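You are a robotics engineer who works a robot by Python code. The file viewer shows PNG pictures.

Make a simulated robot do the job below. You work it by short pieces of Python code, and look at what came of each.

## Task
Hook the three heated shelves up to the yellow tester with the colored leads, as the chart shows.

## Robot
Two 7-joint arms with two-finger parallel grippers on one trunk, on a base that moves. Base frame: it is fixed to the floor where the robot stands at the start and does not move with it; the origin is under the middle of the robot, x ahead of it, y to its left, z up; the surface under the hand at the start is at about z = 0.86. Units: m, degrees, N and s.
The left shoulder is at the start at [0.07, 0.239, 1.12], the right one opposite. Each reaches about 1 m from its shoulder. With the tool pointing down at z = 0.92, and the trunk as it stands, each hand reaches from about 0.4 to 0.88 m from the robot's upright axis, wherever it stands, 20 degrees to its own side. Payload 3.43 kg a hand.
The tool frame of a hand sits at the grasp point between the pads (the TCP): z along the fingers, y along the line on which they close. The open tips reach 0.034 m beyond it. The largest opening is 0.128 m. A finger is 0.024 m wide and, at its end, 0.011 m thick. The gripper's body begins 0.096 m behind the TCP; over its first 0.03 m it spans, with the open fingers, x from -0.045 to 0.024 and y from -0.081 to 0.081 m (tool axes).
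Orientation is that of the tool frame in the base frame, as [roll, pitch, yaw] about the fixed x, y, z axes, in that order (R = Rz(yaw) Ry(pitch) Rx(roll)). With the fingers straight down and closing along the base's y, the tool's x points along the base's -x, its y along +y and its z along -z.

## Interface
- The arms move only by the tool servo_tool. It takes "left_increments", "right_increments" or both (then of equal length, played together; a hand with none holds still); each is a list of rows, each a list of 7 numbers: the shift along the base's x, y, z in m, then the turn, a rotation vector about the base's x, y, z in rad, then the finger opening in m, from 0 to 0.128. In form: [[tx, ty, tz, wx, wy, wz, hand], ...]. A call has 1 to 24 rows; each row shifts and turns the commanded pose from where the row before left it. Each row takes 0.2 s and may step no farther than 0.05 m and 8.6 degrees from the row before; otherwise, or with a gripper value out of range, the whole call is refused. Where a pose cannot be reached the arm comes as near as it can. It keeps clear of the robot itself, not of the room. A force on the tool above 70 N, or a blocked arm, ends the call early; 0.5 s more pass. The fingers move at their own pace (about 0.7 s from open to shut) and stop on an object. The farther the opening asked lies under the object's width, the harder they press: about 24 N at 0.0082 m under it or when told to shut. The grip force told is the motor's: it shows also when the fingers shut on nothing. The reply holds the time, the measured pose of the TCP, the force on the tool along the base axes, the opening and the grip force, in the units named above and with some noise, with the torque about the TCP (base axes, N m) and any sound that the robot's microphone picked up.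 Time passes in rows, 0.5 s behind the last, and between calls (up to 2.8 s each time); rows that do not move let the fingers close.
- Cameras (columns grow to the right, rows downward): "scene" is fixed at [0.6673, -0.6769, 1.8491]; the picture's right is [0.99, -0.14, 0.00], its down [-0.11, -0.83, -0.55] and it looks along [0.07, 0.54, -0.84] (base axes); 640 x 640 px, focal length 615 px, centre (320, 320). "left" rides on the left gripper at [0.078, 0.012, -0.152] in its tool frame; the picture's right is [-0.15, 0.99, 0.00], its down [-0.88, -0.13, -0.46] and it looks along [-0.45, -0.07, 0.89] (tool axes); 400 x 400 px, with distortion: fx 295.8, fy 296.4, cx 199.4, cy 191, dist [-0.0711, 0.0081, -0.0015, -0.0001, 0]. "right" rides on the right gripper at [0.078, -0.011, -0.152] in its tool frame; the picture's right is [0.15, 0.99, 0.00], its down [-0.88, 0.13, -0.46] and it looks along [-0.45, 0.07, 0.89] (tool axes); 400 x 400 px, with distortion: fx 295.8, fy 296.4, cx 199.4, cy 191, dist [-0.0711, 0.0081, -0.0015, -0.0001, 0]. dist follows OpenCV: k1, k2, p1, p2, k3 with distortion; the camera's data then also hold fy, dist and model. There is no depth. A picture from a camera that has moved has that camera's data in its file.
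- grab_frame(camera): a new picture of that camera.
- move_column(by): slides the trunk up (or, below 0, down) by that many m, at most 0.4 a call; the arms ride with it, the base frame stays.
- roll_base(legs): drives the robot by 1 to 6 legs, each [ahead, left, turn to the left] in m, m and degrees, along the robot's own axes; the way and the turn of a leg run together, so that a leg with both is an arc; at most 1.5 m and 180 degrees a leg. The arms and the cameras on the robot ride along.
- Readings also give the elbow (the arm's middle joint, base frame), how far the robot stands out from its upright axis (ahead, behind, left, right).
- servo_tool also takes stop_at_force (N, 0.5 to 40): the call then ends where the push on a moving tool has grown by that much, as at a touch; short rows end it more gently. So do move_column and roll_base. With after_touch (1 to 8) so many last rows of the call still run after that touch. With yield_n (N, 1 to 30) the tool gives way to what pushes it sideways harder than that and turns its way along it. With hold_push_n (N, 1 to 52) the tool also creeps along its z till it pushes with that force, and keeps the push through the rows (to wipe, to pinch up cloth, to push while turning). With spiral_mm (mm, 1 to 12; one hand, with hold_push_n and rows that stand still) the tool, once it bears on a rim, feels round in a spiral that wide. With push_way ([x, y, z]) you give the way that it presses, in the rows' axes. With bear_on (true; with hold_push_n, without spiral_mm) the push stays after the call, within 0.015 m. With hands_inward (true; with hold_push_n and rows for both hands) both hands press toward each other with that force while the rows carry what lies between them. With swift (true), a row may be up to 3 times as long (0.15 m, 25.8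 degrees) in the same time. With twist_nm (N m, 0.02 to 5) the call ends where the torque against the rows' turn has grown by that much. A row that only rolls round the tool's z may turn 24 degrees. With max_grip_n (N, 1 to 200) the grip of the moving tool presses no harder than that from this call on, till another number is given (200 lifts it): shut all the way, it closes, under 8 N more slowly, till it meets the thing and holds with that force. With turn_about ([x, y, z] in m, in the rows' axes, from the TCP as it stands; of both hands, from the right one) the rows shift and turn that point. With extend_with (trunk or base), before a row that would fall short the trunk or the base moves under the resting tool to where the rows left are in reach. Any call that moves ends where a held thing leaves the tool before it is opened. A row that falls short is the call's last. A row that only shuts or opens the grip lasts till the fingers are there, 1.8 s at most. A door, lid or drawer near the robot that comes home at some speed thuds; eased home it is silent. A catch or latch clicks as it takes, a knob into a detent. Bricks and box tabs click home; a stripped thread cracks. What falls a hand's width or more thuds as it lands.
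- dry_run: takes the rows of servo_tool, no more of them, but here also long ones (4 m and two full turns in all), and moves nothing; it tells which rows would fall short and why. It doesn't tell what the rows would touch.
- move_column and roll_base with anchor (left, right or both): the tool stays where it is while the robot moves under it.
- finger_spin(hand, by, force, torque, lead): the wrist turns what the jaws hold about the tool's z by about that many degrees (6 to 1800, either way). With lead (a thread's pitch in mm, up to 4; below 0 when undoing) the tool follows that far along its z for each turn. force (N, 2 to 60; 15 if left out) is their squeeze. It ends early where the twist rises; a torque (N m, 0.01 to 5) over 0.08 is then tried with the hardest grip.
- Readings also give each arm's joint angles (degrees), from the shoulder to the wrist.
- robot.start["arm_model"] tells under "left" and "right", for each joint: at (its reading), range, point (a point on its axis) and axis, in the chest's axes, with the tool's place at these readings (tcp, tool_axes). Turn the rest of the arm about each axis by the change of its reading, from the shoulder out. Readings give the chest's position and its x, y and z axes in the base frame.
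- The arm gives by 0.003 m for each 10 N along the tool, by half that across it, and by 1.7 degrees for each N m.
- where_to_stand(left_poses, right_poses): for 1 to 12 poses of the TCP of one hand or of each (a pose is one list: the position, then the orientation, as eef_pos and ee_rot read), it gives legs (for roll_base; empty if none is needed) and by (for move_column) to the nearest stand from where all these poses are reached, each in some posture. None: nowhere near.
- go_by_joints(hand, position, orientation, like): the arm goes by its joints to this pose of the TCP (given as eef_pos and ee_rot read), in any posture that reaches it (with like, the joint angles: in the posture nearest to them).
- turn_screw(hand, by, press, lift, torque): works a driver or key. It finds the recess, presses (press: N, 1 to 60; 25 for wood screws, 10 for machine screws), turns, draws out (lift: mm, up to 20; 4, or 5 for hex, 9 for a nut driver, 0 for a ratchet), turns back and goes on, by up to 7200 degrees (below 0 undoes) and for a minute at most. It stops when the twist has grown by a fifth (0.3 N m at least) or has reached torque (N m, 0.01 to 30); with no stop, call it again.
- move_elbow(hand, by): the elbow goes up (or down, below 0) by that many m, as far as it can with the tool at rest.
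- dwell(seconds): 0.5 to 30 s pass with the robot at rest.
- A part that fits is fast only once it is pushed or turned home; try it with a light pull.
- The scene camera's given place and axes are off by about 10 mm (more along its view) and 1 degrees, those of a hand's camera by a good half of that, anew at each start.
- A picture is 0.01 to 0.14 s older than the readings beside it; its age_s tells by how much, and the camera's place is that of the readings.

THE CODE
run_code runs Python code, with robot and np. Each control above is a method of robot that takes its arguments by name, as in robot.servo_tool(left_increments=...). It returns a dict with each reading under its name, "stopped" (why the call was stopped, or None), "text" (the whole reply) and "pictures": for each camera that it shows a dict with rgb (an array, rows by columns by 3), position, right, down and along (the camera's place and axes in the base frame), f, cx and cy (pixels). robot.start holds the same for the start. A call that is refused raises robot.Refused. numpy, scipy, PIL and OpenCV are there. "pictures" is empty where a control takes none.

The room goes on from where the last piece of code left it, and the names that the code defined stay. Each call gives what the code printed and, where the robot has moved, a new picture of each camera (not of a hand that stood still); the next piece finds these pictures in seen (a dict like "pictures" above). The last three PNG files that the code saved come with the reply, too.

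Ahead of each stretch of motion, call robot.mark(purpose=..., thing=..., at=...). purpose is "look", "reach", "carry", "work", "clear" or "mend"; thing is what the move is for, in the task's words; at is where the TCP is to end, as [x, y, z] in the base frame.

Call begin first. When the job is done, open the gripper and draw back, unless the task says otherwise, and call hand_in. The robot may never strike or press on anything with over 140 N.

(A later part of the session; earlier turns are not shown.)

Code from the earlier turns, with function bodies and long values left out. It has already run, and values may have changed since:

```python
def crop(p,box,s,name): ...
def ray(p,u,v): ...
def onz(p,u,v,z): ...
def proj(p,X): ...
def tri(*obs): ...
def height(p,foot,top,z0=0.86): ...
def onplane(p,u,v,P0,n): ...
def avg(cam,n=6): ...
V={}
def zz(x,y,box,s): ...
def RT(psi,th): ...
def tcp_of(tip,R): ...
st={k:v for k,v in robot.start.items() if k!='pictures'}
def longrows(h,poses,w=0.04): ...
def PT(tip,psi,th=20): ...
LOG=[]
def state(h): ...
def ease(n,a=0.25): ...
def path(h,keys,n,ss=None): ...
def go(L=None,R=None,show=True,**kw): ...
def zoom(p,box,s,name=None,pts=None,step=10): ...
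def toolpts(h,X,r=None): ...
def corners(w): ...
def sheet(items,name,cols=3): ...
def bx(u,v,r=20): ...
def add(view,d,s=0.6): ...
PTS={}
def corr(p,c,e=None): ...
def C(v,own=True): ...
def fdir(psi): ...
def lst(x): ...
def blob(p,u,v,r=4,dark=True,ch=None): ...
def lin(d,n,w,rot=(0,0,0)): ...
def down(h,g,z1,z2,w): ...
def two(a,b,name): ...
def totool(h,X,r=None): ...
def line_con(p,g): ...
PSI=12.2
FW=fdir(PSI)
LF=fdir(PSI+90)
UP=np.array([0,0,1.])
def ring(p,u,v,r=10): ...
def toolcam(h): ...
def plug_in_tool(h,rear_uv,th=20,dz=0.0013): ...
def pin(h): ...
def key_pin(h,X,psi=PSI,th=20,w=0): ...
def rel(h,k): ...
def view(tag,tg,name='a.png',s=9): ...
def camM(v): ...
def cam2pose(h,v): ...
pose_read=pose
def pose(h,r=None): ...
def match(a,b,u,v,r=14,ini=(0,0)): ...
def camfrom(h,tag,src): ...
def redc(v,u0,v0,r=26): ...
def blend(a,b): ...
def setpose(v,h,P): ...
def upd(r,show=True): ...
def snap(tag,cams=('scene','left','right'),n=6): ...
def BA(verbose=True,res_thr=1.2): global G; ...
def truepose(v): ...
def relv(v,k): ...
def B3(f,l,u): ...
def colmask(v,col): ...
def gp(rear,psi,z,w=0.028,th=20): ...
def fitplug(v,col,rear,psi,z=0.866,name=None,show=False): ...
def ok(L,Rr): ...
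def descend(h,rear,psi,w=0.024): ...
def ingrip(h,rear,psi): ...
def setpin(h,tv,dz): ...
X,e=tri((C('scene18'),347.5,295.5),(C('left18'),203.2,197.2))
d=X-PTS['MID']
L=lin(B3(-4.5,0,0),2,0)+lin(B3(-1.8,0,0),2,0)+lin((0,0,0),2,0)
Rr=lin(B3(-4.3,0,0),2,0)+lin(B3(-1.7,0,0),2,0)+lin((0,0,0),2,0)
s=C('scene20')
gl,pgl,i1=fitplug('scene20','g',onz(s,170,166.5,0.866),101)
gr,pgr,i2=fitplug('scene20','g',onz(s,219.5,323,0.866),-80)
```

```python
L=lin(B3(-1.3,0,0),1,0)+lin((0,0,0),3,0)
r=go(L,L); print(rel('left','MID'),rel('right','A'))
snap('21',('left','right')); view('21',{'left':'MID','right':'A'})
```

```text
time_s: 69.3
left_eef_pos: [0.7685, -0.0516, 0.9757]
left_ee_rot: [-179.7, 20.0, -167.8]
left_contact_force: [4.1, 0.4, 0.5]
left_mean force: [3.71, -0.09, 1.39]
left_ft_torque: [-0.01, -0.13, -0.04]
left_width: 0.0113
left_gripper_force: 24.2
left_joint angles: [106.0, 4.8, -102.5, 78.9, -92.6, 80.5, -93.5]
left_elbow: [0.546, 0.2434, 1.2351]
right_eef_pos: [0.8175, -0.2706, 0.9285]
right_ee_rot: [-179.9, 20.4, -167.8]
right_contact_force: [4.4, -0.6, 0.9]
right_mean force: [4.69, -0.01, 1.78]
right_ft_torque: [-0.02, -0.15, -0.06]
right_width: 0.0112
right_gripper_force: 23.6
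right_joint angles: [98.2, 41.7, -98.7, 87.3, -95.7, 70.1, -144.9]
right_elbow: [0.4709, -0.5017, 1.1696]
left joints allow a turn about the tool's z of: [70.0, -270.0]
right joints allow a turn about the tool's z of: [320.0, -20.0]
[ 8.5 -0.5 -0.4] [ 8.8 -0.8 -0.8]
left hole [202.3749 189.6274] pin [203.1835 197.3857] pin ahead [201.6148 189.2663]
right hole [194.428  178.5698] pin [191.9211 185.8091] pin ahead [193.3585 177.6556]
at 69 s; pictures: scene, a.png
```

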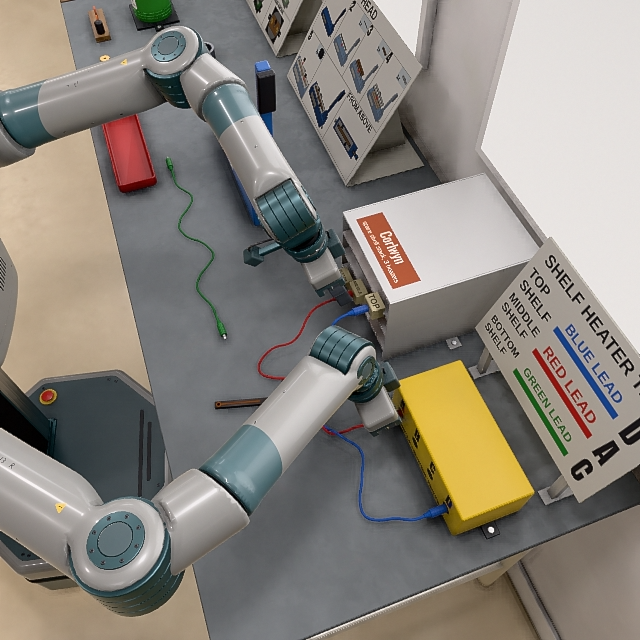

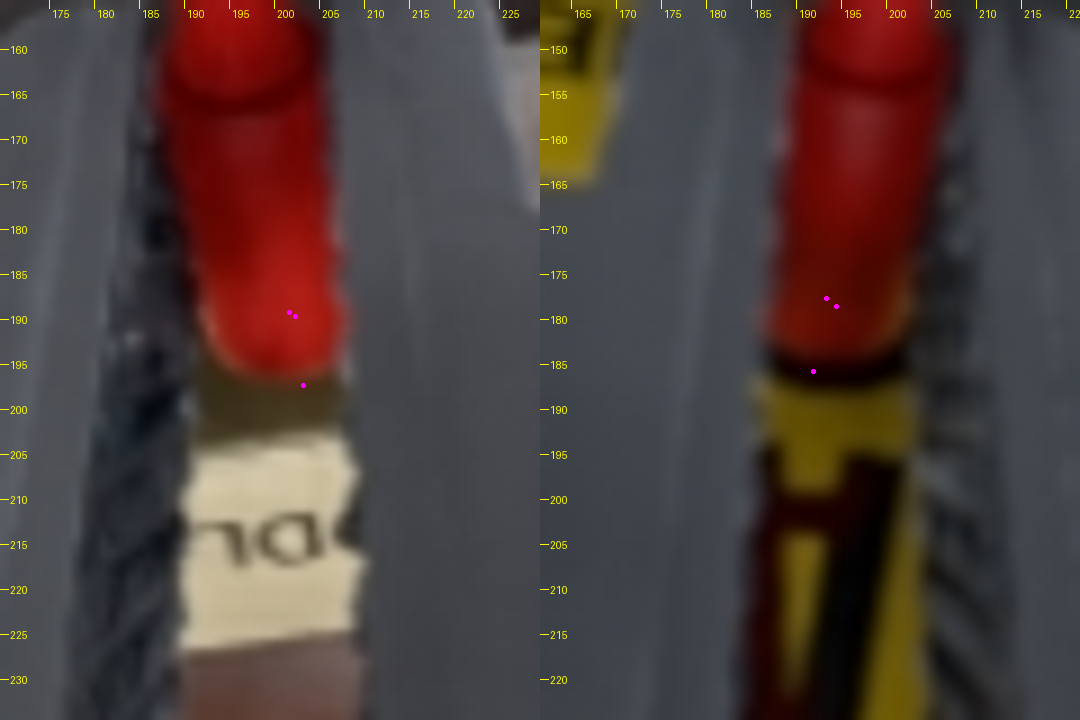

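```python
s=C('scene0')
X,e=tri((s,155.5,176),(C('left5'),279,164)); print('tray corner',X,e)
for z in(0.88,0.89): 
    for uv in((155.5,176),(133,106)):
        d=onz(s,*uv,z)-gl; print(z,(d@fdir(102)).round(3),(d@fdir(192)).round(3))
a=onz(C('scene20'),224.2,338,0.866); d=a-gr; print(np.degrees(np.arctan2(d[1],d[0])),np.linalg.norm(d))
gl2,pgl2,i1=fitplug('left6','g',gl,102)
pgr=-77
robot.mark(purpose='clear',thing='red lead',at=lst(pose('right')[0]+B3(-15,0,40)))
L=lin(B3(1,0,0),1,0.026)+lin((0,0,0),1,0.026)+lin(B3(-15,0,36),3,0.028)
Rr=lin(B3(1,0,0),1,0.026)+lin((0,0,0),1,0.026)+lin(B3(-12,0,42),3,0.028)
go(L,Rr,show=False); print(st['stopped'],st.get('heard'),state('left'),state('right'))
```

```text
tray corner [0.4662 0.1831 1.0566] [0.0035, 0.0035]
0.88 -0.034 0.037
0.88 0.225 0.041
0.89 -0.045 0.037
0.89 0.211 0.041
-76.33004305630101 0.03704391189742023
left6 g rear [0.4563 0.4204] psi 103.0 cost 25.5
None snap, snap [ 0.7652 -0.0513  0.9799 11.9572 19.6077] [ 0.8141 -0.2704  0.9378 12.2034 19.8239]
at 71 s; pictures: scene, right, left
```

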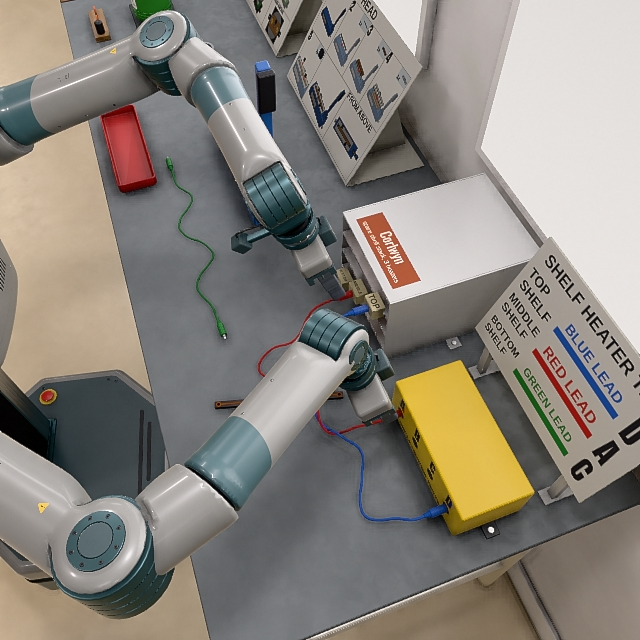

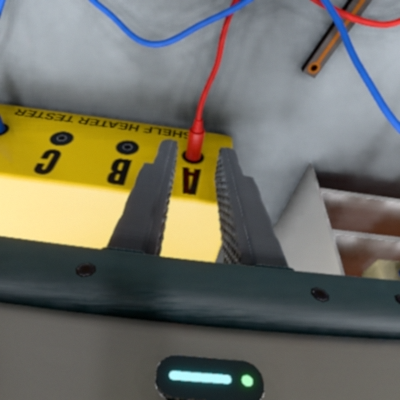

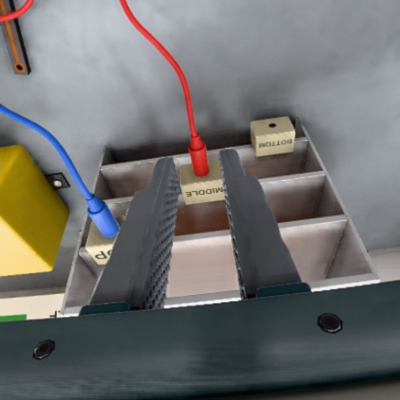

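```python
st.pop('heard',None)
gl=(gl+gl2)/2; pgl=102.7; gr=gr+0.001*fdir(-77)
L=path('left',[(0.64,0.03,1.01,38,20,0.026),(0.50,0.26,0.99,78,20,0.024),(0.458,0.41,0.93,99,20,0.023),gp(gl,pgl,0.895,0.023)],24,ss=[0.27,0.6,0.86,1])
Rr=path('right',[(0.73,-0.25,0.995,-10,20,0.028),(0.60,-0.12,0.98,-50,20,0.028),(0.552,-0.04,0.925,-73,20,0.028),gp(gr,pgr,0.89)],24,ss=[0.27,0.6,0.86,1])
if ok(L,Rr):
    robot.mark(purpose='reach',thing='green lead, both plugs',at=lst(PT(gp(gl,pgl,0.865)[:3],pgl)[0]))
    go(L,Rr); print(state('left'),state('right'))
    snap('22')
    gl,pgl,i1=fitplug('left22','g',gl,pgl); gr,pgr,i2=fitplug('right22','g',gr,pgr); two(i1,i2,'a.png')
```

```text
left max step 0.0493 7.3
right max step 0.0362 7.3
every row is in reach
time_s: 77.0
left_eef_pos: [0.4554, 0.4208, 0.9273]
left_ee_rot: [-179.9, 20.5, -77.5]
left_contact_force: [0.3, 0.3, -0.1]
left_ft_torque: [0.03, -0.03, -0.03]
left_width: 0.0238
left_gripper_force: 0.1
left_joint angles: [121.2, 67.9, -122.2, 136.9, -88.9, 99.8, -12.0]
left_elbow: [0.3019, 0.6276, 1.2071]
right_eef_pos: [0.5484, -0.0197, 0.922]
right_ee_rot: [179.9, 20.0, 103.1]
right_contact_force: [0.4, -0.7, 0.1]
right_ft_torque: [-0.01, 0.04, 0.0]
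right_width: 0.0275
right_gripper_force: 0.1
right_joint angles: [105.9, 8.1, -103.9, 110.6, -80.5, 93.8, -4.2]
right_elbow: [0.5439, -0.27, 1.2357]
left joints allow a turn about the tool's z of: [160.0, -180.0]
right joints allow a turn about the tool's z of: [200.0, -160.0]
[  0.4527   0.4316   0.8952 102.4669  20.423 ] [  0.5522  -0.0312   0.8901 -76.8393  20.0084]
left22 g rear [0.4565 0.4212] psi 102.0 cost 49.8
right22 g rear [ 0.5489 -0.024 ] psi -74.5 cost 43.2
at 77 s; pictures: scene, right, left, a.png
```

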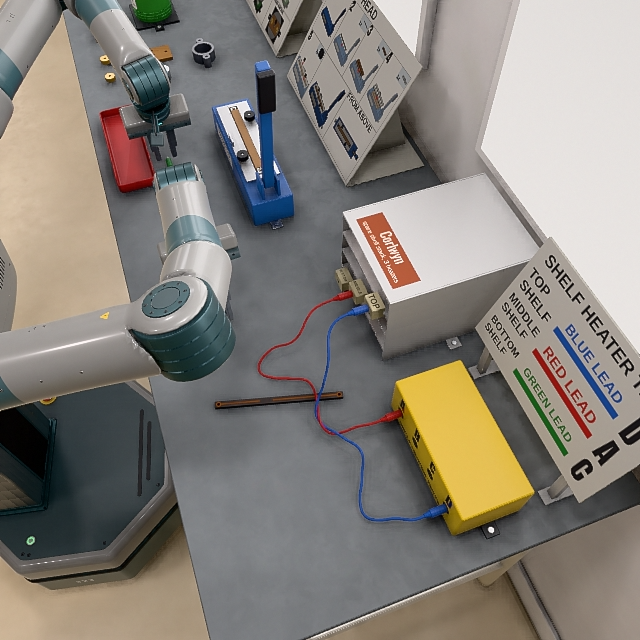

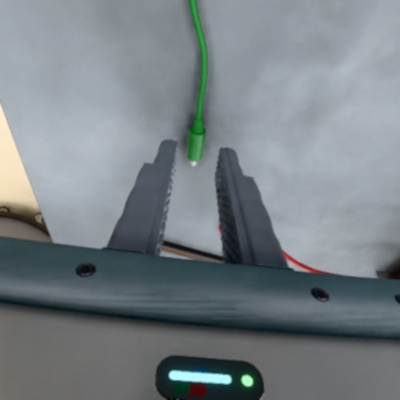

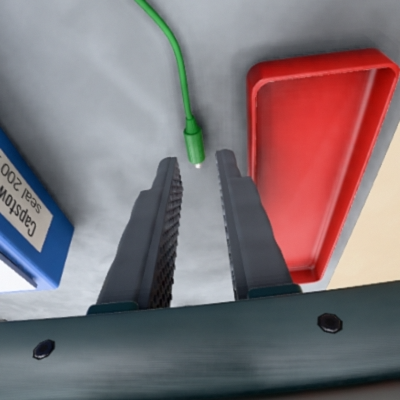

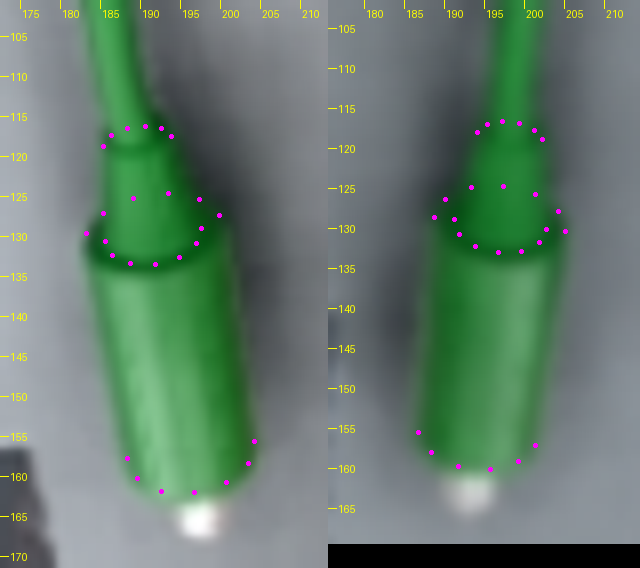

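```python
for z in(0.88,0.89):
    print([( (onz(C('left22'),*uv,z)-gl)@np.array([fdir(pgl),fdir(pgl+90)]).T).round(4) for uv in((249,110),(250,150))])
tc=toolcam('left')
for uv in((235,157),(241,177),(252,178),(260,200)): print(uv,onplane(tc,*uv,np.array([0.0114,0,0]),np.array([1.,0,0])))
gl=gl+0.0005*fdir(pgl)
L=descend('left',gl,pgl,0.021);Rr=descend('right',gr,pgr)
go(L,Rr,stop_at_force=2.0); print(state('left'),state('right'))
snap('23',('left','right'))
gl,pgl,i1=fitplug('left23','g',gl,pgl); gr,pgr,i2=fitplug('right23','g',gr,pgr); two(i1,i2,'a.png')
ingrip('left',gl,pgl);ingrip('right',gr,pgr)
```

```text
[array([-0.0187,  0.0373]), array([0.0128, 0.0378])]
[array([-0.0252,  0.0356]), array([0.0042, 0.0361])]
(235, 157) [0.0114 0.0233 0.0189]
(241, 177) [ 0.0114  0.0232 -0.0092]
(252, 178) [ 0.0114  0.0282 -0.012 ]
(260, 200) [ 0.0114  0.0279 -0.0341]
left max step 0.0092 0.2
right max step 0.0076 0.8
time_s: 79.1
left_eef_pos: [0.4574, 0.419, 0.8969]
left_ee_rot: [-179.7, 19.7, -77.2]
left_contact_force: [-0.2, -0.7, -0.3]
left_ft_torque: [-0.03, 0.0, 0.02]
left_width: 0.0206
left_gripper_force: 0.0
left_joint angles: [117.4, 68.1, -123.2, 136.8, -93.0, 96.9, -11.5]
left_elbow: [0.3038, 0.6259, 1.1927]
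right_eef_pos: [0.5486, -0.0238, 0.8982]
right_ee_rot: [-179.7, 20.3, 105.7]
right_contact_force: [-0.6, -0.1, -0.1]
right_ft_torque: [-0.03, 0.0, 0.02]
right_width: 0.0246
right_gripper_force: 0.1
right_joint angles: [104.5, 8.1, -106.3, 111.7, -83.3, 91.8, -5.3]
right_elbow: [0.5473, -0.2682, 1.2239]
left joints allow a turn about the tool's z of: [160.0, -180.0]
right joints allow a turn about the tool's z of: [180.0, -160.0]
[  0.4554   0.4311   0.8647 102.6627  19.6842] [  0.5519  -0.035    0.8659 -74.3454  20.1973]
left23 g rear [0.4569 0.4199] psi 102.2 cost 55.6
right23 g rear [ 0.5494 -0.0238] psi -74.7 cost 52.0
left rear ahead -11.2 left 1.0 up 1.3 dpsi -0.4
right rear ahead -11.5 left 0.6 up 0.1 dpsi -0.4
at 79 s; pictures: scene, right, left, a.png
```

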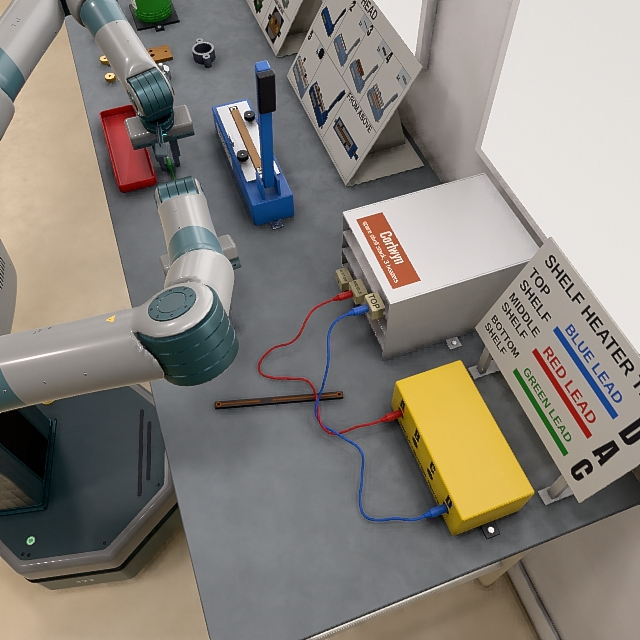

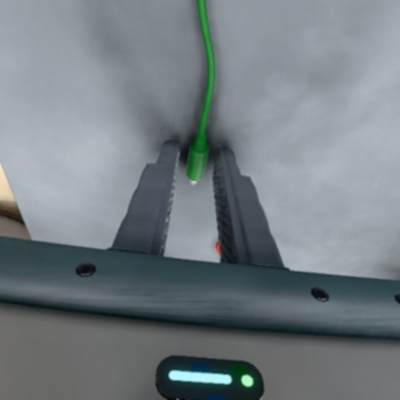

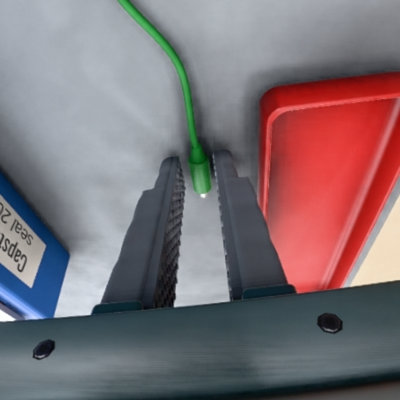

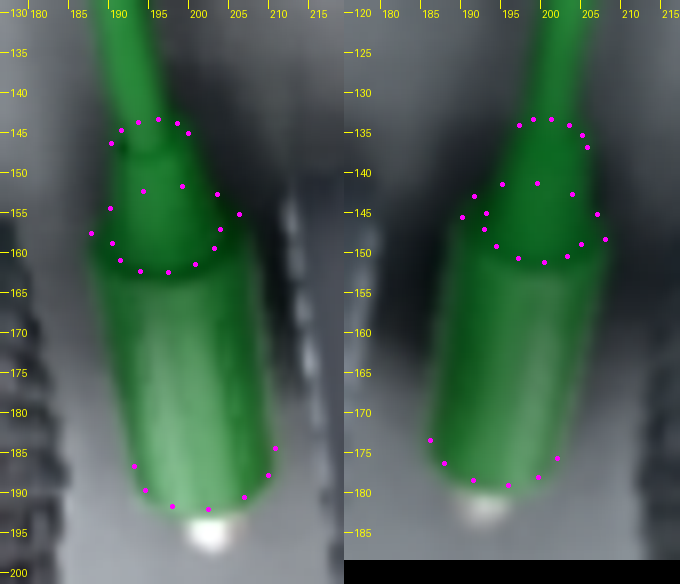

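```python
L=lin(-0.0008*fdir(pgl)+0.0008*fdir(pgl+90),1,0.018)+lin((0,0,0),3,0.0)
Rr=lin(-0.0018*fdir(pgr)+0.0006*fdir(pgr+90)+[0,0,-0.0008],1,0.021)+lin((0,0,0),3,0.0)
go(L,Rr); print(state('left'),state('right'))
snap('24',('left','right'))
two(zoom(V['left24'],(175,135,225,205),10,None,None,5),zoom(V['right24'],(175,125,225,195),10,None,None,5),'a.png')
```

```text
time_s: 80.6
left_eef_pos: [0.4561, 0.418, 0.8972]
left_ee_rot: [-179.9, 19.6, -77.4]
left_contact_force: [-0.3, -0.1, -0.1]
left_mean force: [0.24, -0.23, 0.21]
left_ft_torque: [-0.01, -0.01, 0.02]
left_width: 0.011
left_gripper_force: 24.1
left_joint angles: [117.3, 68.0, -123.1, 137.0, -92.9, 96.9, -11.1]
left_elbow: [0.304, 0.6259, 1.1934]
right_eef_pos: [0.5472, -0.0234, 0.8967]
right_ee_rot: [-179.8, 20.4, 105.8]
right_contact_force: [-0.5, -1.0, 2.4]
right_mean force: [-0.21, -0.94, 2.72]
right_ft_torque: [-0.11, 0.0, -0.05]
right_width: 0.0114
right_gripper_force: 23.9
right_joint angles: [104.4, 7.7, -106.4, 111.4, -83.3, 92.0, -5.2]
right_elbow: [0.547, -0.2664, 1.2199]
left joints allow a turn about the tool's z of: [160.0, -180.0]
right joints allow a turn about the tool's z of: [180.0, -160.0]
[  0.4543   0.4295   0.8653 102.5544  19.5863] [  0.5505  -0.0339   0.8649 -74.2652  20.3927]
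at 81 s; pictures: scene, right, left, a.png
```

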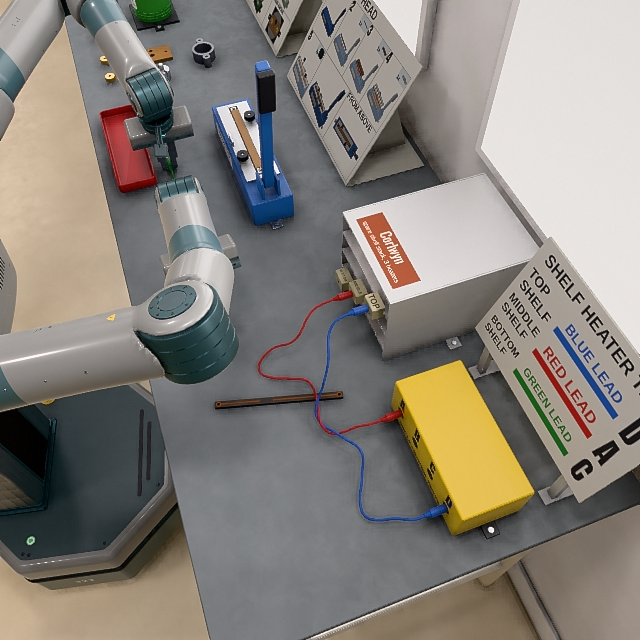

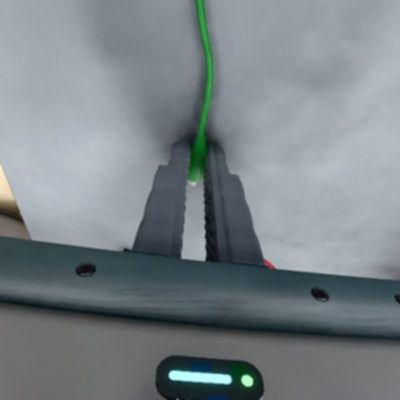

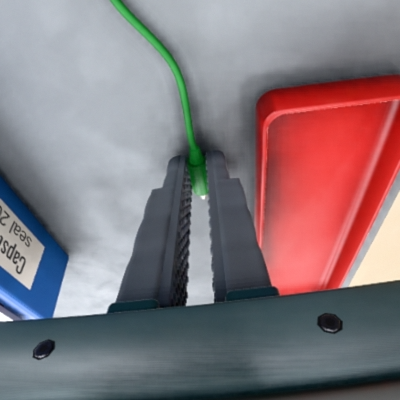

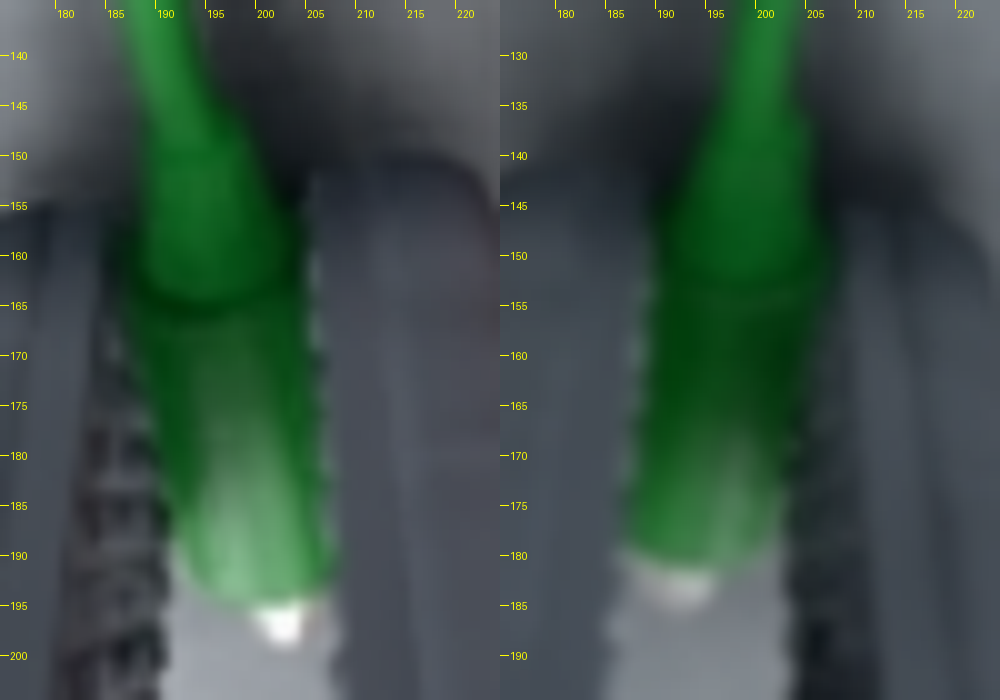

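```python
setpin('left',(203.0,196.4),0.0010); setpin('right',(192.3,183.4),0.0018)
s=C('scene0')
zoom(V['scene0'],(240,50,300,210),6,'a.png',None,10)
zoom(V['left6'],(70,160,180,320),6,'b.png',None,10)
for l in LOG:
    p,R=pose_read('left',l); w=p-R[:,2]*0.236; sh_=np.array(l['chest position'])+np.array(l['chest axes']).T@[0.0656,0.2391,0.0007]; e=np.array(l['left_elbow'])
    a=(w-sh_)/np.linalg.norm(w-sh_); o=np.cross(UP,a); o/=np.linalg.norm(o); u=np.cross(a,o); d=e-sh_
    H=np.array([0.686,0.215,0])+np.outer(np.linspace(0.95,1.24,30),UP); F=e+np.outer(np.linspace(0,1,40),w-e)
    print(l['time_s'],w.round(3),e,round(np.degrees(np.arctan2(d@u,d@o))),np.linalg.norm(H[:,None]-F[None],axis=2).min().round(3))
```

```text
left pin [-0.0233  0.0001  0.0414] 24.4
right pin [-0.0213  0.0001  0.0398] 22.0
6.0 [0.527 0.21  1.211] [0.36   0.4858 1.3253] 29 0.159
8.0 [0.503 0.229 1.139] [0.3656 0.5164 1.2593] 24 0.183
10.8 [0.505 0.23  1.117] [0.3758 0.5135 1.2465] 25 0.182
12.5 [0.503 0.229 1.119] [0.3758 0.5135 1.2465] 24 0.184
16.5 [0.498 0.119 1.271] [0.3874 0.4363 1.3337] 24 0.212
19.3 [0.471 0.076 1.356] [0.3801 0.4042 1.3697] 22 0.272
22.0 [0.531 0.074 1.357] [0.4398 0.4036 1.3711] 23 0.222
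27.4 [ 0.631 -0.139  1.287] [0.5205 0.1845 1.2889] 21 0.173
30.5 [ 0.689 -0.137  1.246] [0.5319 0.1692 1.2531] 20 0.159
32.7 [ 0.696 -0.136  1.246] [0.5348 0.1666 1.2522] 20 0.157
37.7 [ 0.737 -0.132  1.257] [0.5312 0.1448 1.241 ] 19 0.166
40.7 [ 0.735 -0.133  1.256] [0.5344 0.1458 1.2369] 17 0.164
45.5 [ 0.734 -0.133  1.256] [0.5331 0.1457 1.238 ] 17 0.165
47.3 [ 0.736 -0.132  1.255] [0.5346 0.1474 1.2377] 17 0.162
48.9 [ 0.704 -0.135  1.297] [0.527  0.1585 1.2657] 17 0.168
54.3 [0.586 0.019 1.143] [0.5259 0.3309 1.258 ] 26 0.135
56.6 [0.587 0.017 1.119] [0.5321 0.328  1.2456] 26 0.132
57.6 [0.587 0.02  1.118] [0.531  0.3313 1.2433] 26 0.132
62.8 [ 0.674 -0.072  1.197] [0.5455 0.2442 1.2372] 19 0.119
67.2 [ 0.694 -0.066  1.2  ] [0.5466 0.2367 1.2315] 18 0.116
68.4 [ 0.69  -0.066  1.198] [0.5461 0.2419 1.2355] 19 0.115
69.3 [ 0.689 -0.067  1.197] [0.546  0.2434 1.2351] 19 0.115
71.0 [ 0.676 -0.071  1.233] [0.5388 0.2442 1.2589] 19 0.124
77.0 [0.473 0.34  1.148] [0.3019 0.6276 1.2071] 11 0.247
79.1 [0.474 0.341 1.119] [0.3038 0.6259 1.1927] 13 0.247
80.6 [0.473 0.341 1.12 ] [0.304  0.6259 1.1934] 13 0.247
at 81 s; pictures: a.png, b.png
```

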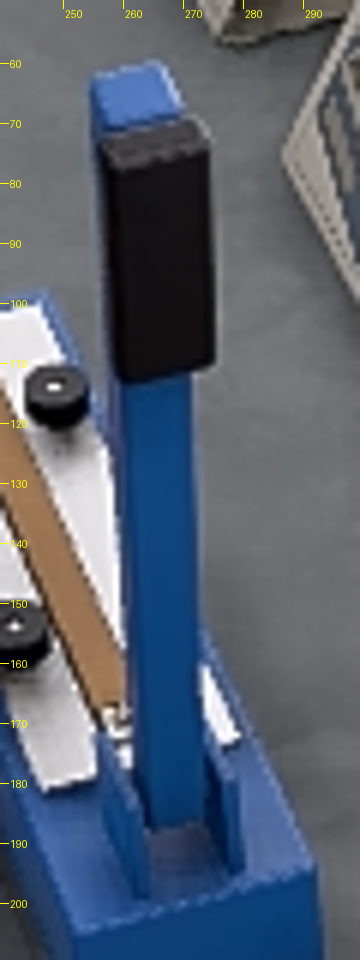

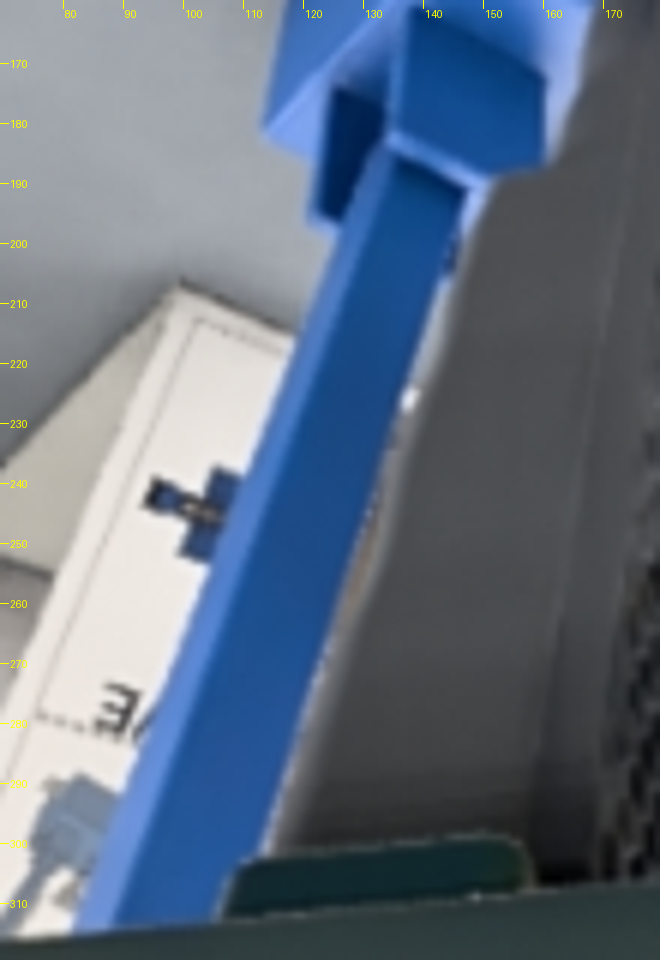

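```python
L=path('left',[(0.465,0.405,0.935,98,20,0),(0.53,0.19,1.05,58,20,0),key_pin('left',PTS['BOT']-0.10*FW+0.085*UP,PSI+8)],24,ss=[0.17,0.58,1])
Rr=path('right',[(0.555,-0.045,0.935,-70,20,0),(0.63,-0.22,1.06,-36,20,0),key_pin('right',PTS['C']-0.10*FW+0.10*UP,PSI-8)],24,ss=[0.17,0.58,1])
def sep(L,Rr):
    a=pose('left')[0]+np.cumsum(np.array(L)[:,:3],0); b=pose('right')[0]+np.cumsum(np.array(Rr)[:,:3],0); print('hands apart',np.linalg.norm(a-b,axis=1).round(3))
sep(L,Rr)
if ok(L,Rr):
    robot.mark(purpose='carry',thing='green lead to the bottom shelf and socket C',at=lst(PT(key_pin('left',PTS['BOT']-0.007*FW)[:3],PSI)[0]))
    go(L,Rr); print(state('left'),state('right'))
    if st['stopped'] is None: upd(robot.move_elbow(hand='left',by=0.08))
snap('25')
```

```text
left max step 0.0391 6.5
right max step 0.0369 5.5
hands apart [0.45  0.449 0.448 0.445 0.442 0.436 0.43  0.425 0.42  0.415 0.412 0.409 0.406 0.404 0.402 0.4   0.399 0.398 0.397 0.397 0.397 0.397 0.397 0.397]
every row is in reach
time_s: 86.9
left_eef_pos: [0.649, -0.0138, 1.0134]
left_ee_rot: [-179.9, 19.8, -159.9]
left_contact_force: [0.1, -1.0, -0.2]
left_ft_torque: [0.02, 0.02, 0.01]
left_width: 0.011
left_gripper_force: 24.2
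left_joint angles: [113.6, 11.5, -100.9, 103.1, -87.7, 85.8, -70.0]
left_elbow: [0.5252, 0.2903, 1.288]
right_eef_pos: [0.7368, -0.3986, 1.0289]
right_ee_rot: [179.9, 19.9, -176.4]
right_contact_force: [-0.4, -0.7, 0.0]
right_ft_torque: [0.02, 0.0, 0.01]
right_width: 0.0114
right_gripper_force: 24.1
right_joint angles: [106.8, 58.0, -93.6, 96.6, -91.5, 83.0, -144.9]
right_elbow: [0.3741, -0.5869, 1.1924]
left joints allow a turn about the tool's z of: [100.0, -240.0]
right joints allow a turn about the tool's z of: [310.0, -20.0]
[ 0.6593 -0.0101  0.9812 20.0819 19.7665] [ 0.7481 -0.3977  0.9975  3.6143 19.8636]
time_s: 89.0
left_eef_pos: [0.6494, -0.0139, 1.0129]
left_ee_rot: [180.0, 19.8, -159.9]
left_contact_force: [0.6, 0.0, -0.3]
left_ft_torque: [-0.02, -0.02, 0.01]
left_width: 0.011
left_gripper_force: 24.1
left_joint angles: [127.4, 6.6, -118.3, 103.0, -76.2, 68.1, -72.6]
left_elbow: [0.4827, 0.2611, 1.3699]
right_eef_pos: [0.7373, -0.3984, 1.0287]
right_ee_rot: [179.8, 19.9, -176.4]
right_contact_force: [-0.1, -0.3, -1.3]
right_ft_torque: [0.01, 0.0, -0.02]
right_width: 0.0114
right_gripper_force: 23.4
right_joint angles: [106.8, 57.9, -93.6, 96.5, -91.4, 83.0, -144.9]
right_elbow: [0.3741, -0.5869, 1.1924]
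at 89 s; pictures: scene, right, left
```

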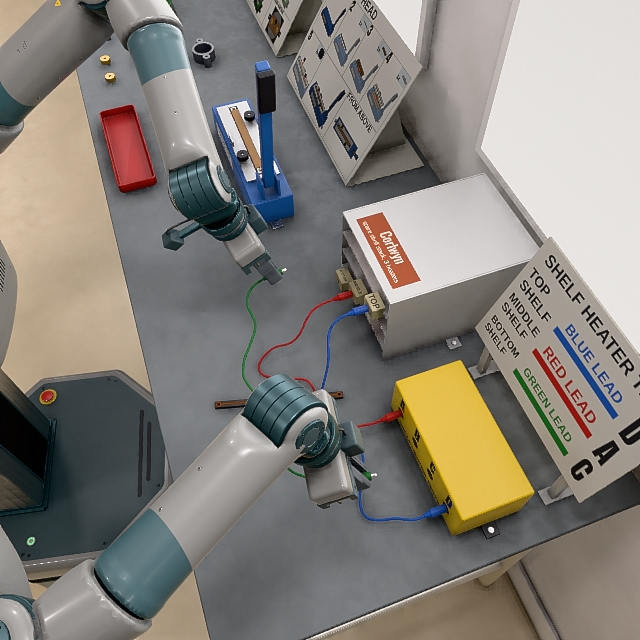

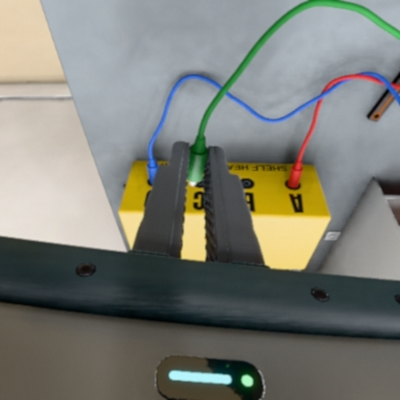

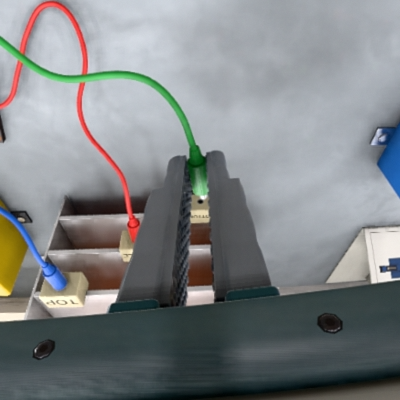

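```python
L=path('left',[key_pin('left',PTS['BOT']-0.035*FW+0.012*UP,PSI+1),key_pin('left',PTS['BOT']-0.007*FW)],12,ss=[0.7,1])
Rr=path('right',[key_pin('right',PTS['C']-0.033*FW+0.015*UP,PSI-1),key_pin('right',PTS['C']-0.007*FW)],12,ss=[0.7,1])
if ok(L,Rr):
    go(L,Rr); print(state('left'),state('right'),rel('left','BOT'),rel('right','C'))
    snap('26'); view('26',{'left':'BOT','right':'C'})
    zoom(V['scene26'],(305,255,365,315),12,'b.png',proj(C('scene26'),[PTS['BOT'],pin('left')]),5)
```

```text
left max step 0.0173 1.3
right max step 0.0192 1.4
every row is in reach
time_s: 92.2
left_eef_pos: [0.7408, 0.0134, 0.9263]
left_ee_rot: [179.9, 20.4, -167.9]
left_contact_force: [-0.3, -0.2, -0.7]
left_ft_torque: [0.0, 0.0, 0.01]
left_width: 0.011
left_gripper_force: 24.1
left_joint angles: [116.2, 8.4, -123.8, 93.0, -85.6, 61.2, -86.8]
left_elbow: [0.5213, 0.2745, 1.2976]
right_eef_pos: [0.8292, -0.385, 0.9274]
right_ee_rot: [180.0, 20.0, -167.7]
right_contact_force: [-0.1, 0.9, 0.2]
right_ft_torque: [0.01, 0.03, -0.02]
right_width: 0.0114
right_gripper_force: 24.2
right_joint angles: [95.8, 48.5, -95.3, 78.5, -92.4, 70.5, -161.7]
right_elbow: [0.4369, -0.5399, 1.1528]
left joints allow a turn about the tool's z of: [80.0, -270.0]
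right joints allow a turn about the tool's z of: [330.0, -10.0]
[ 0.7524  0.0161  0.8952 12.2067 20.4123] [ 0.8408 -0.3823  0.8952 12.3751 20.0446] [-5.6  0.3 -1. ] [-6.4 -1.2 -1.5]
left hole [203.6708 202.5833] pin [203.  196.4] pin ahead [203.975  201.5015]
right hole [192.6358 190.8898] pin [192.3 183.4] pin ahead [191.2574 189.1891]
at 103 s; pictures: scene, right, left, a.png, b.png
```

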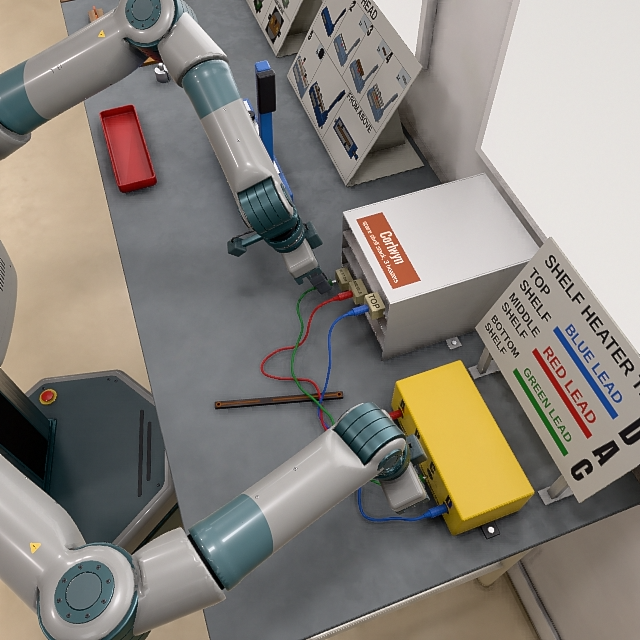

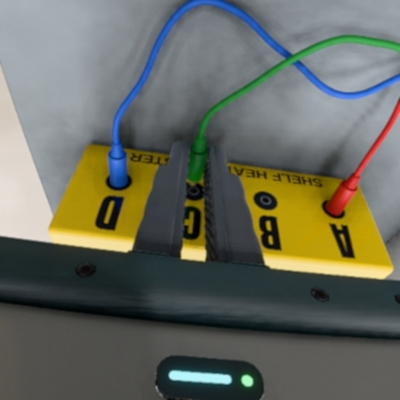

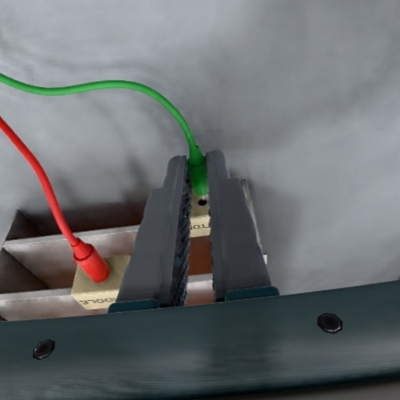

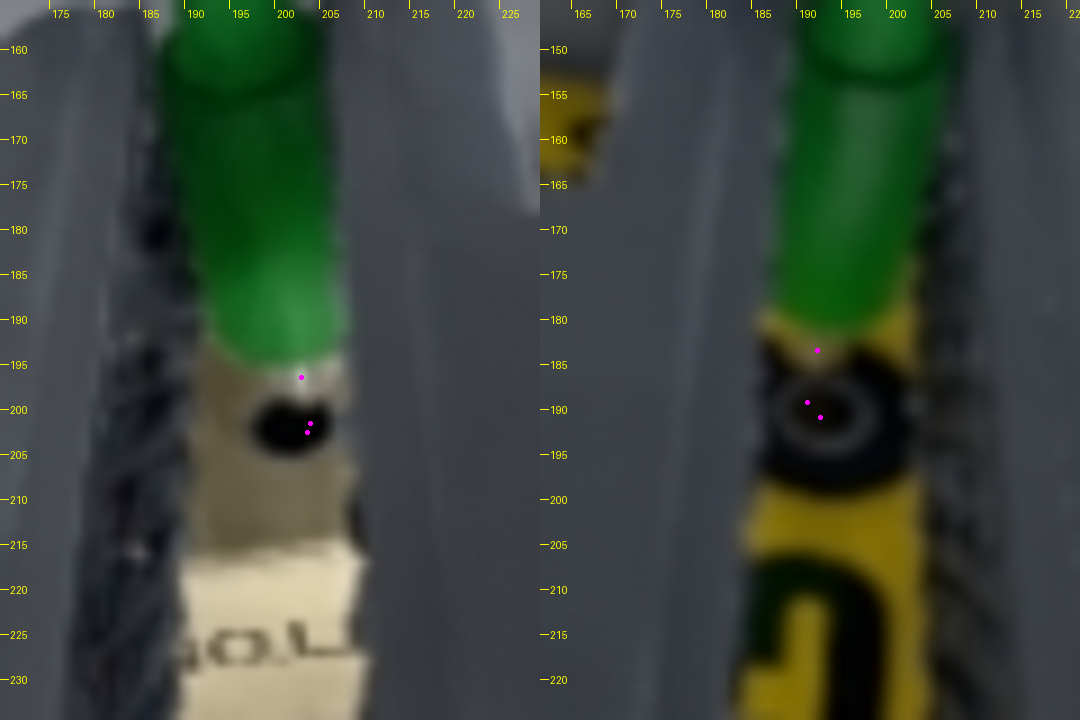

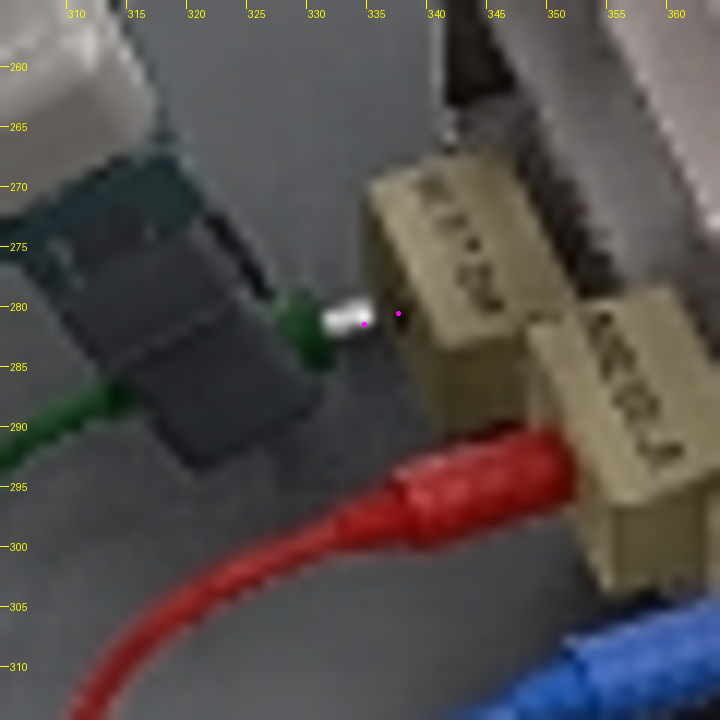

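```python
add('left26',{'BOT':(202.0,201.9,.3)})
p=V['right26']; q=proj(C('right26'),[PTS['B']]); print(q,ring(p,*q[0],15))
add('right26',{'C':(193.2,190.3,.4),'B':ring(p,*q[0],15)+(.3,)})
BA(['BOT','C']); print(relv('left26','BOT'),relv('right26','C'))
X,e=tri((C('scene26'),335.2,280.7),(C('left26'),203.0,196.4)); d=X-PTS['BOT']; print(np.array([d@FW,d@LF,d[2]])*1000,e)
```

```text
[[264.7898 200.3807]] (np.float64(264.89), np.float64(200.28))
cost 27.2 n 201 G [0.8599 0.0114 0.0007 0.0346]
scene [-4.7  5.9  3.3] [ 0.12 -0.52  0.14]
left [-0.7 -1.4 10.9] [0.21 0.23 0.02]
right [ 2.2  4.2 -4.3] [-0.56  0.12  0.1 ]
BOT [0.7817 0.0219 0.8972] [0.6 0.4 0.9]
C [ 0.8683 -0.3749  0.8984] [0.6 0.4 0.8]
[-5.1  1.3 -0.5] [-6.4 -1.4 -1.2]
[-4.5962  1.5472 -0.6192] [0.0004, 0.0004]
at 103 s; pictures: none, as the robot has not moved
```

```python
robot.mark(purpose='work',thing='green plugs into the bottom shelf socket and tester socket C',at=lst(pose('left')[0]+B3(14,-1.3,0.5)))
L=lin(B3(1.0,-1.3,0.5),2,0)+lin(B3(17.5,0,0),18,0)
Rr=lin(B3(2.4,1.4,1.2),2,0)+lin(B3(17.5,0,0),18,0)
r=go(L,Rr,stop_at_force=13); print(rel('left','BOT'),rel('right','C'))
snap('27'); view('27',{'left':'BOT','right':'C'})
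```

```text
time_s: 107.5
left_eef_pos: [0.7524, 0.0158, 0.9291]
left_ee_rot: [179.9, 20.0, -168.0]
left_contact_force: [-4.1, -2.0, 1.4]
left_ft_torque: [-0.05, 0.06, -0.03]
left_width: 0.011
left_gripper_force: 24.1
left_joint angles: [115.2, 8.5, -123.2, 90.4, -84.6, 61.7, -89.6]
left_elbow: [0.5277, 0.2734, 1.2892]
right_eef_pos: [0.8395, -0.3821, 0.9301]
right_ee_rot: [179.9, 19.4, -167.6]
right_contact_force: [0.6, -0.4, 1.8]
right_ft_torque: [-0.04, -0.03, -0.06]
right_width: 0.0114
right_gripper_force: 23.4
right_joint angles: [95.7, 46.4, -95.0, 75.1, -91.7, 71.4, -163.0]
right_elbow: [0.4486, -0.5301, 1.1547]
left joints allow a turn about the tool's z of: [80.0, -270.0]
right joints allow a turn about the tool's z of: [330.0, 0.0]
stopped in row 18 (right hand): the force on the tool changed by as much as was asked; the commanded pose now lies on the row's line, as far along as the tool got
[ 5.5 -0.7  1.3] [ 3.8 -0.8  1.3]
left hole [202.7775 189.7578] pin [202.9608 196.4766] pin ahead [201.9403 191.2251]
right hole [194.1414 178.7368] pin [192.3037 183.433 ] pin ahead [192.9509 179.831 ]
at 107 s; pictures: scene, right, left, a.png
```

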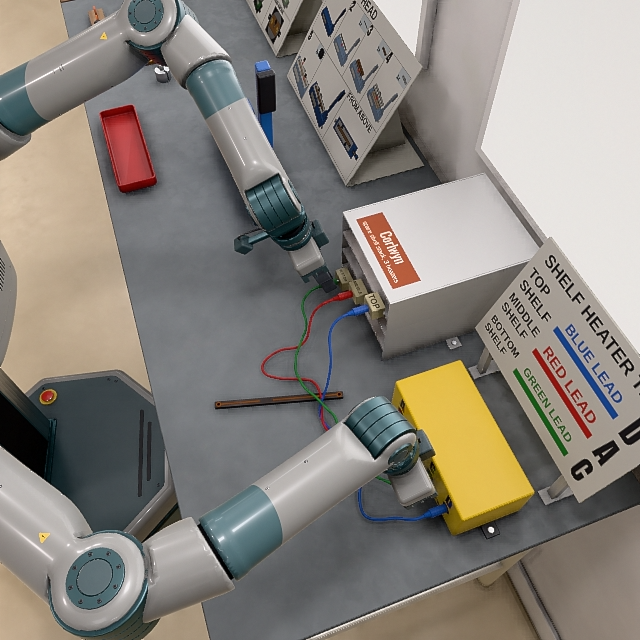

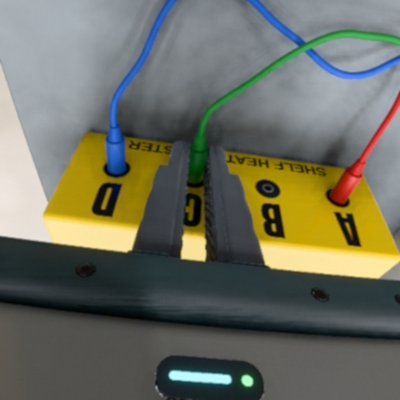

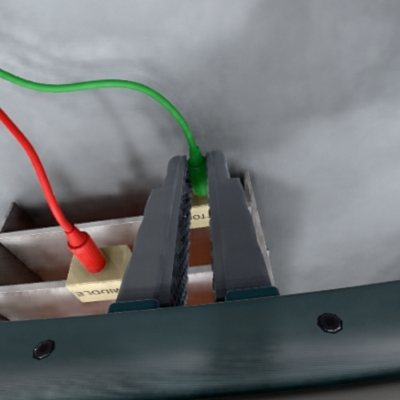

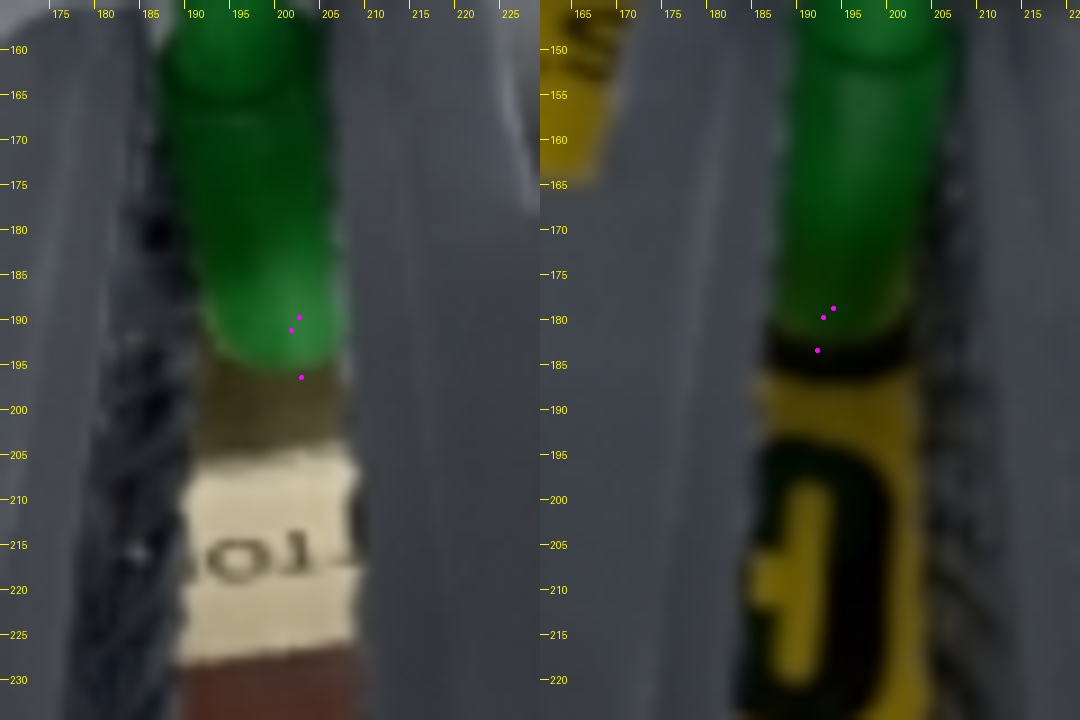

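```python
L=lin(B3(8,0,0),8,0); Rr=lin(B3(9.5,0,0),8,0)
r=go(L,Rr,stop_at_force=22); print(rel('left','BOT'),rel('right','C'))
snap('28'); view('28',{'left':'BOT','right':'C'})
```

```text
time_s: 110.0
left_eef_pos: [0.754, 0.0168, 0.9294]
left_ee_rot: [-179.9, 19.5, -168.1]
left_contact_force: [-7.7, -2.8, -1.3]
left_ft_torque: [-0.1, 0.28, -0.05]
left_width: 0.011
left_gripper_force: 23.6
left_joint angles: [114.6, 8.7, -123.0, 89.2, -84.3, 61.7, -91.0]
left_elbow: [0.5272, 0.2756, 1.2848]
right_eef_pos: [0.8426, -0.381, 0.9314]
right_ee_rot: [-180.0, 18.4, -167.8]
right_contact_force: [-19.7, -4.5, 3.2]
right_ft_torque: [-0.14, 0.6, -0.01]
right_width: 0.0114
right_gripper_force: 23.9
right_joint angles: [95.6, 44.9, -95.0, 72.6, -91.0, 72.5, -164.0]
right_elbow: [0.4534, -0.5225, 1.152]
left joints allow a turn about the tool's z of: [80.0, -270.0]
right joints allow a turn about the tool's z of: [330.0, 0.0]
heard: snap, snap
[ 7.6 -0.   1. ] [6.5 0.4 1. ]
left hole [201.464  188.0047] pin [202.9608 196.4766] pin ahead [201.4866 189.0185]
right hole [192.9725 176.1894] pin [192.3037 183.433 ] pin ahead [193.398  177.1534]
at 110 s; pictures: scene, a.png
```

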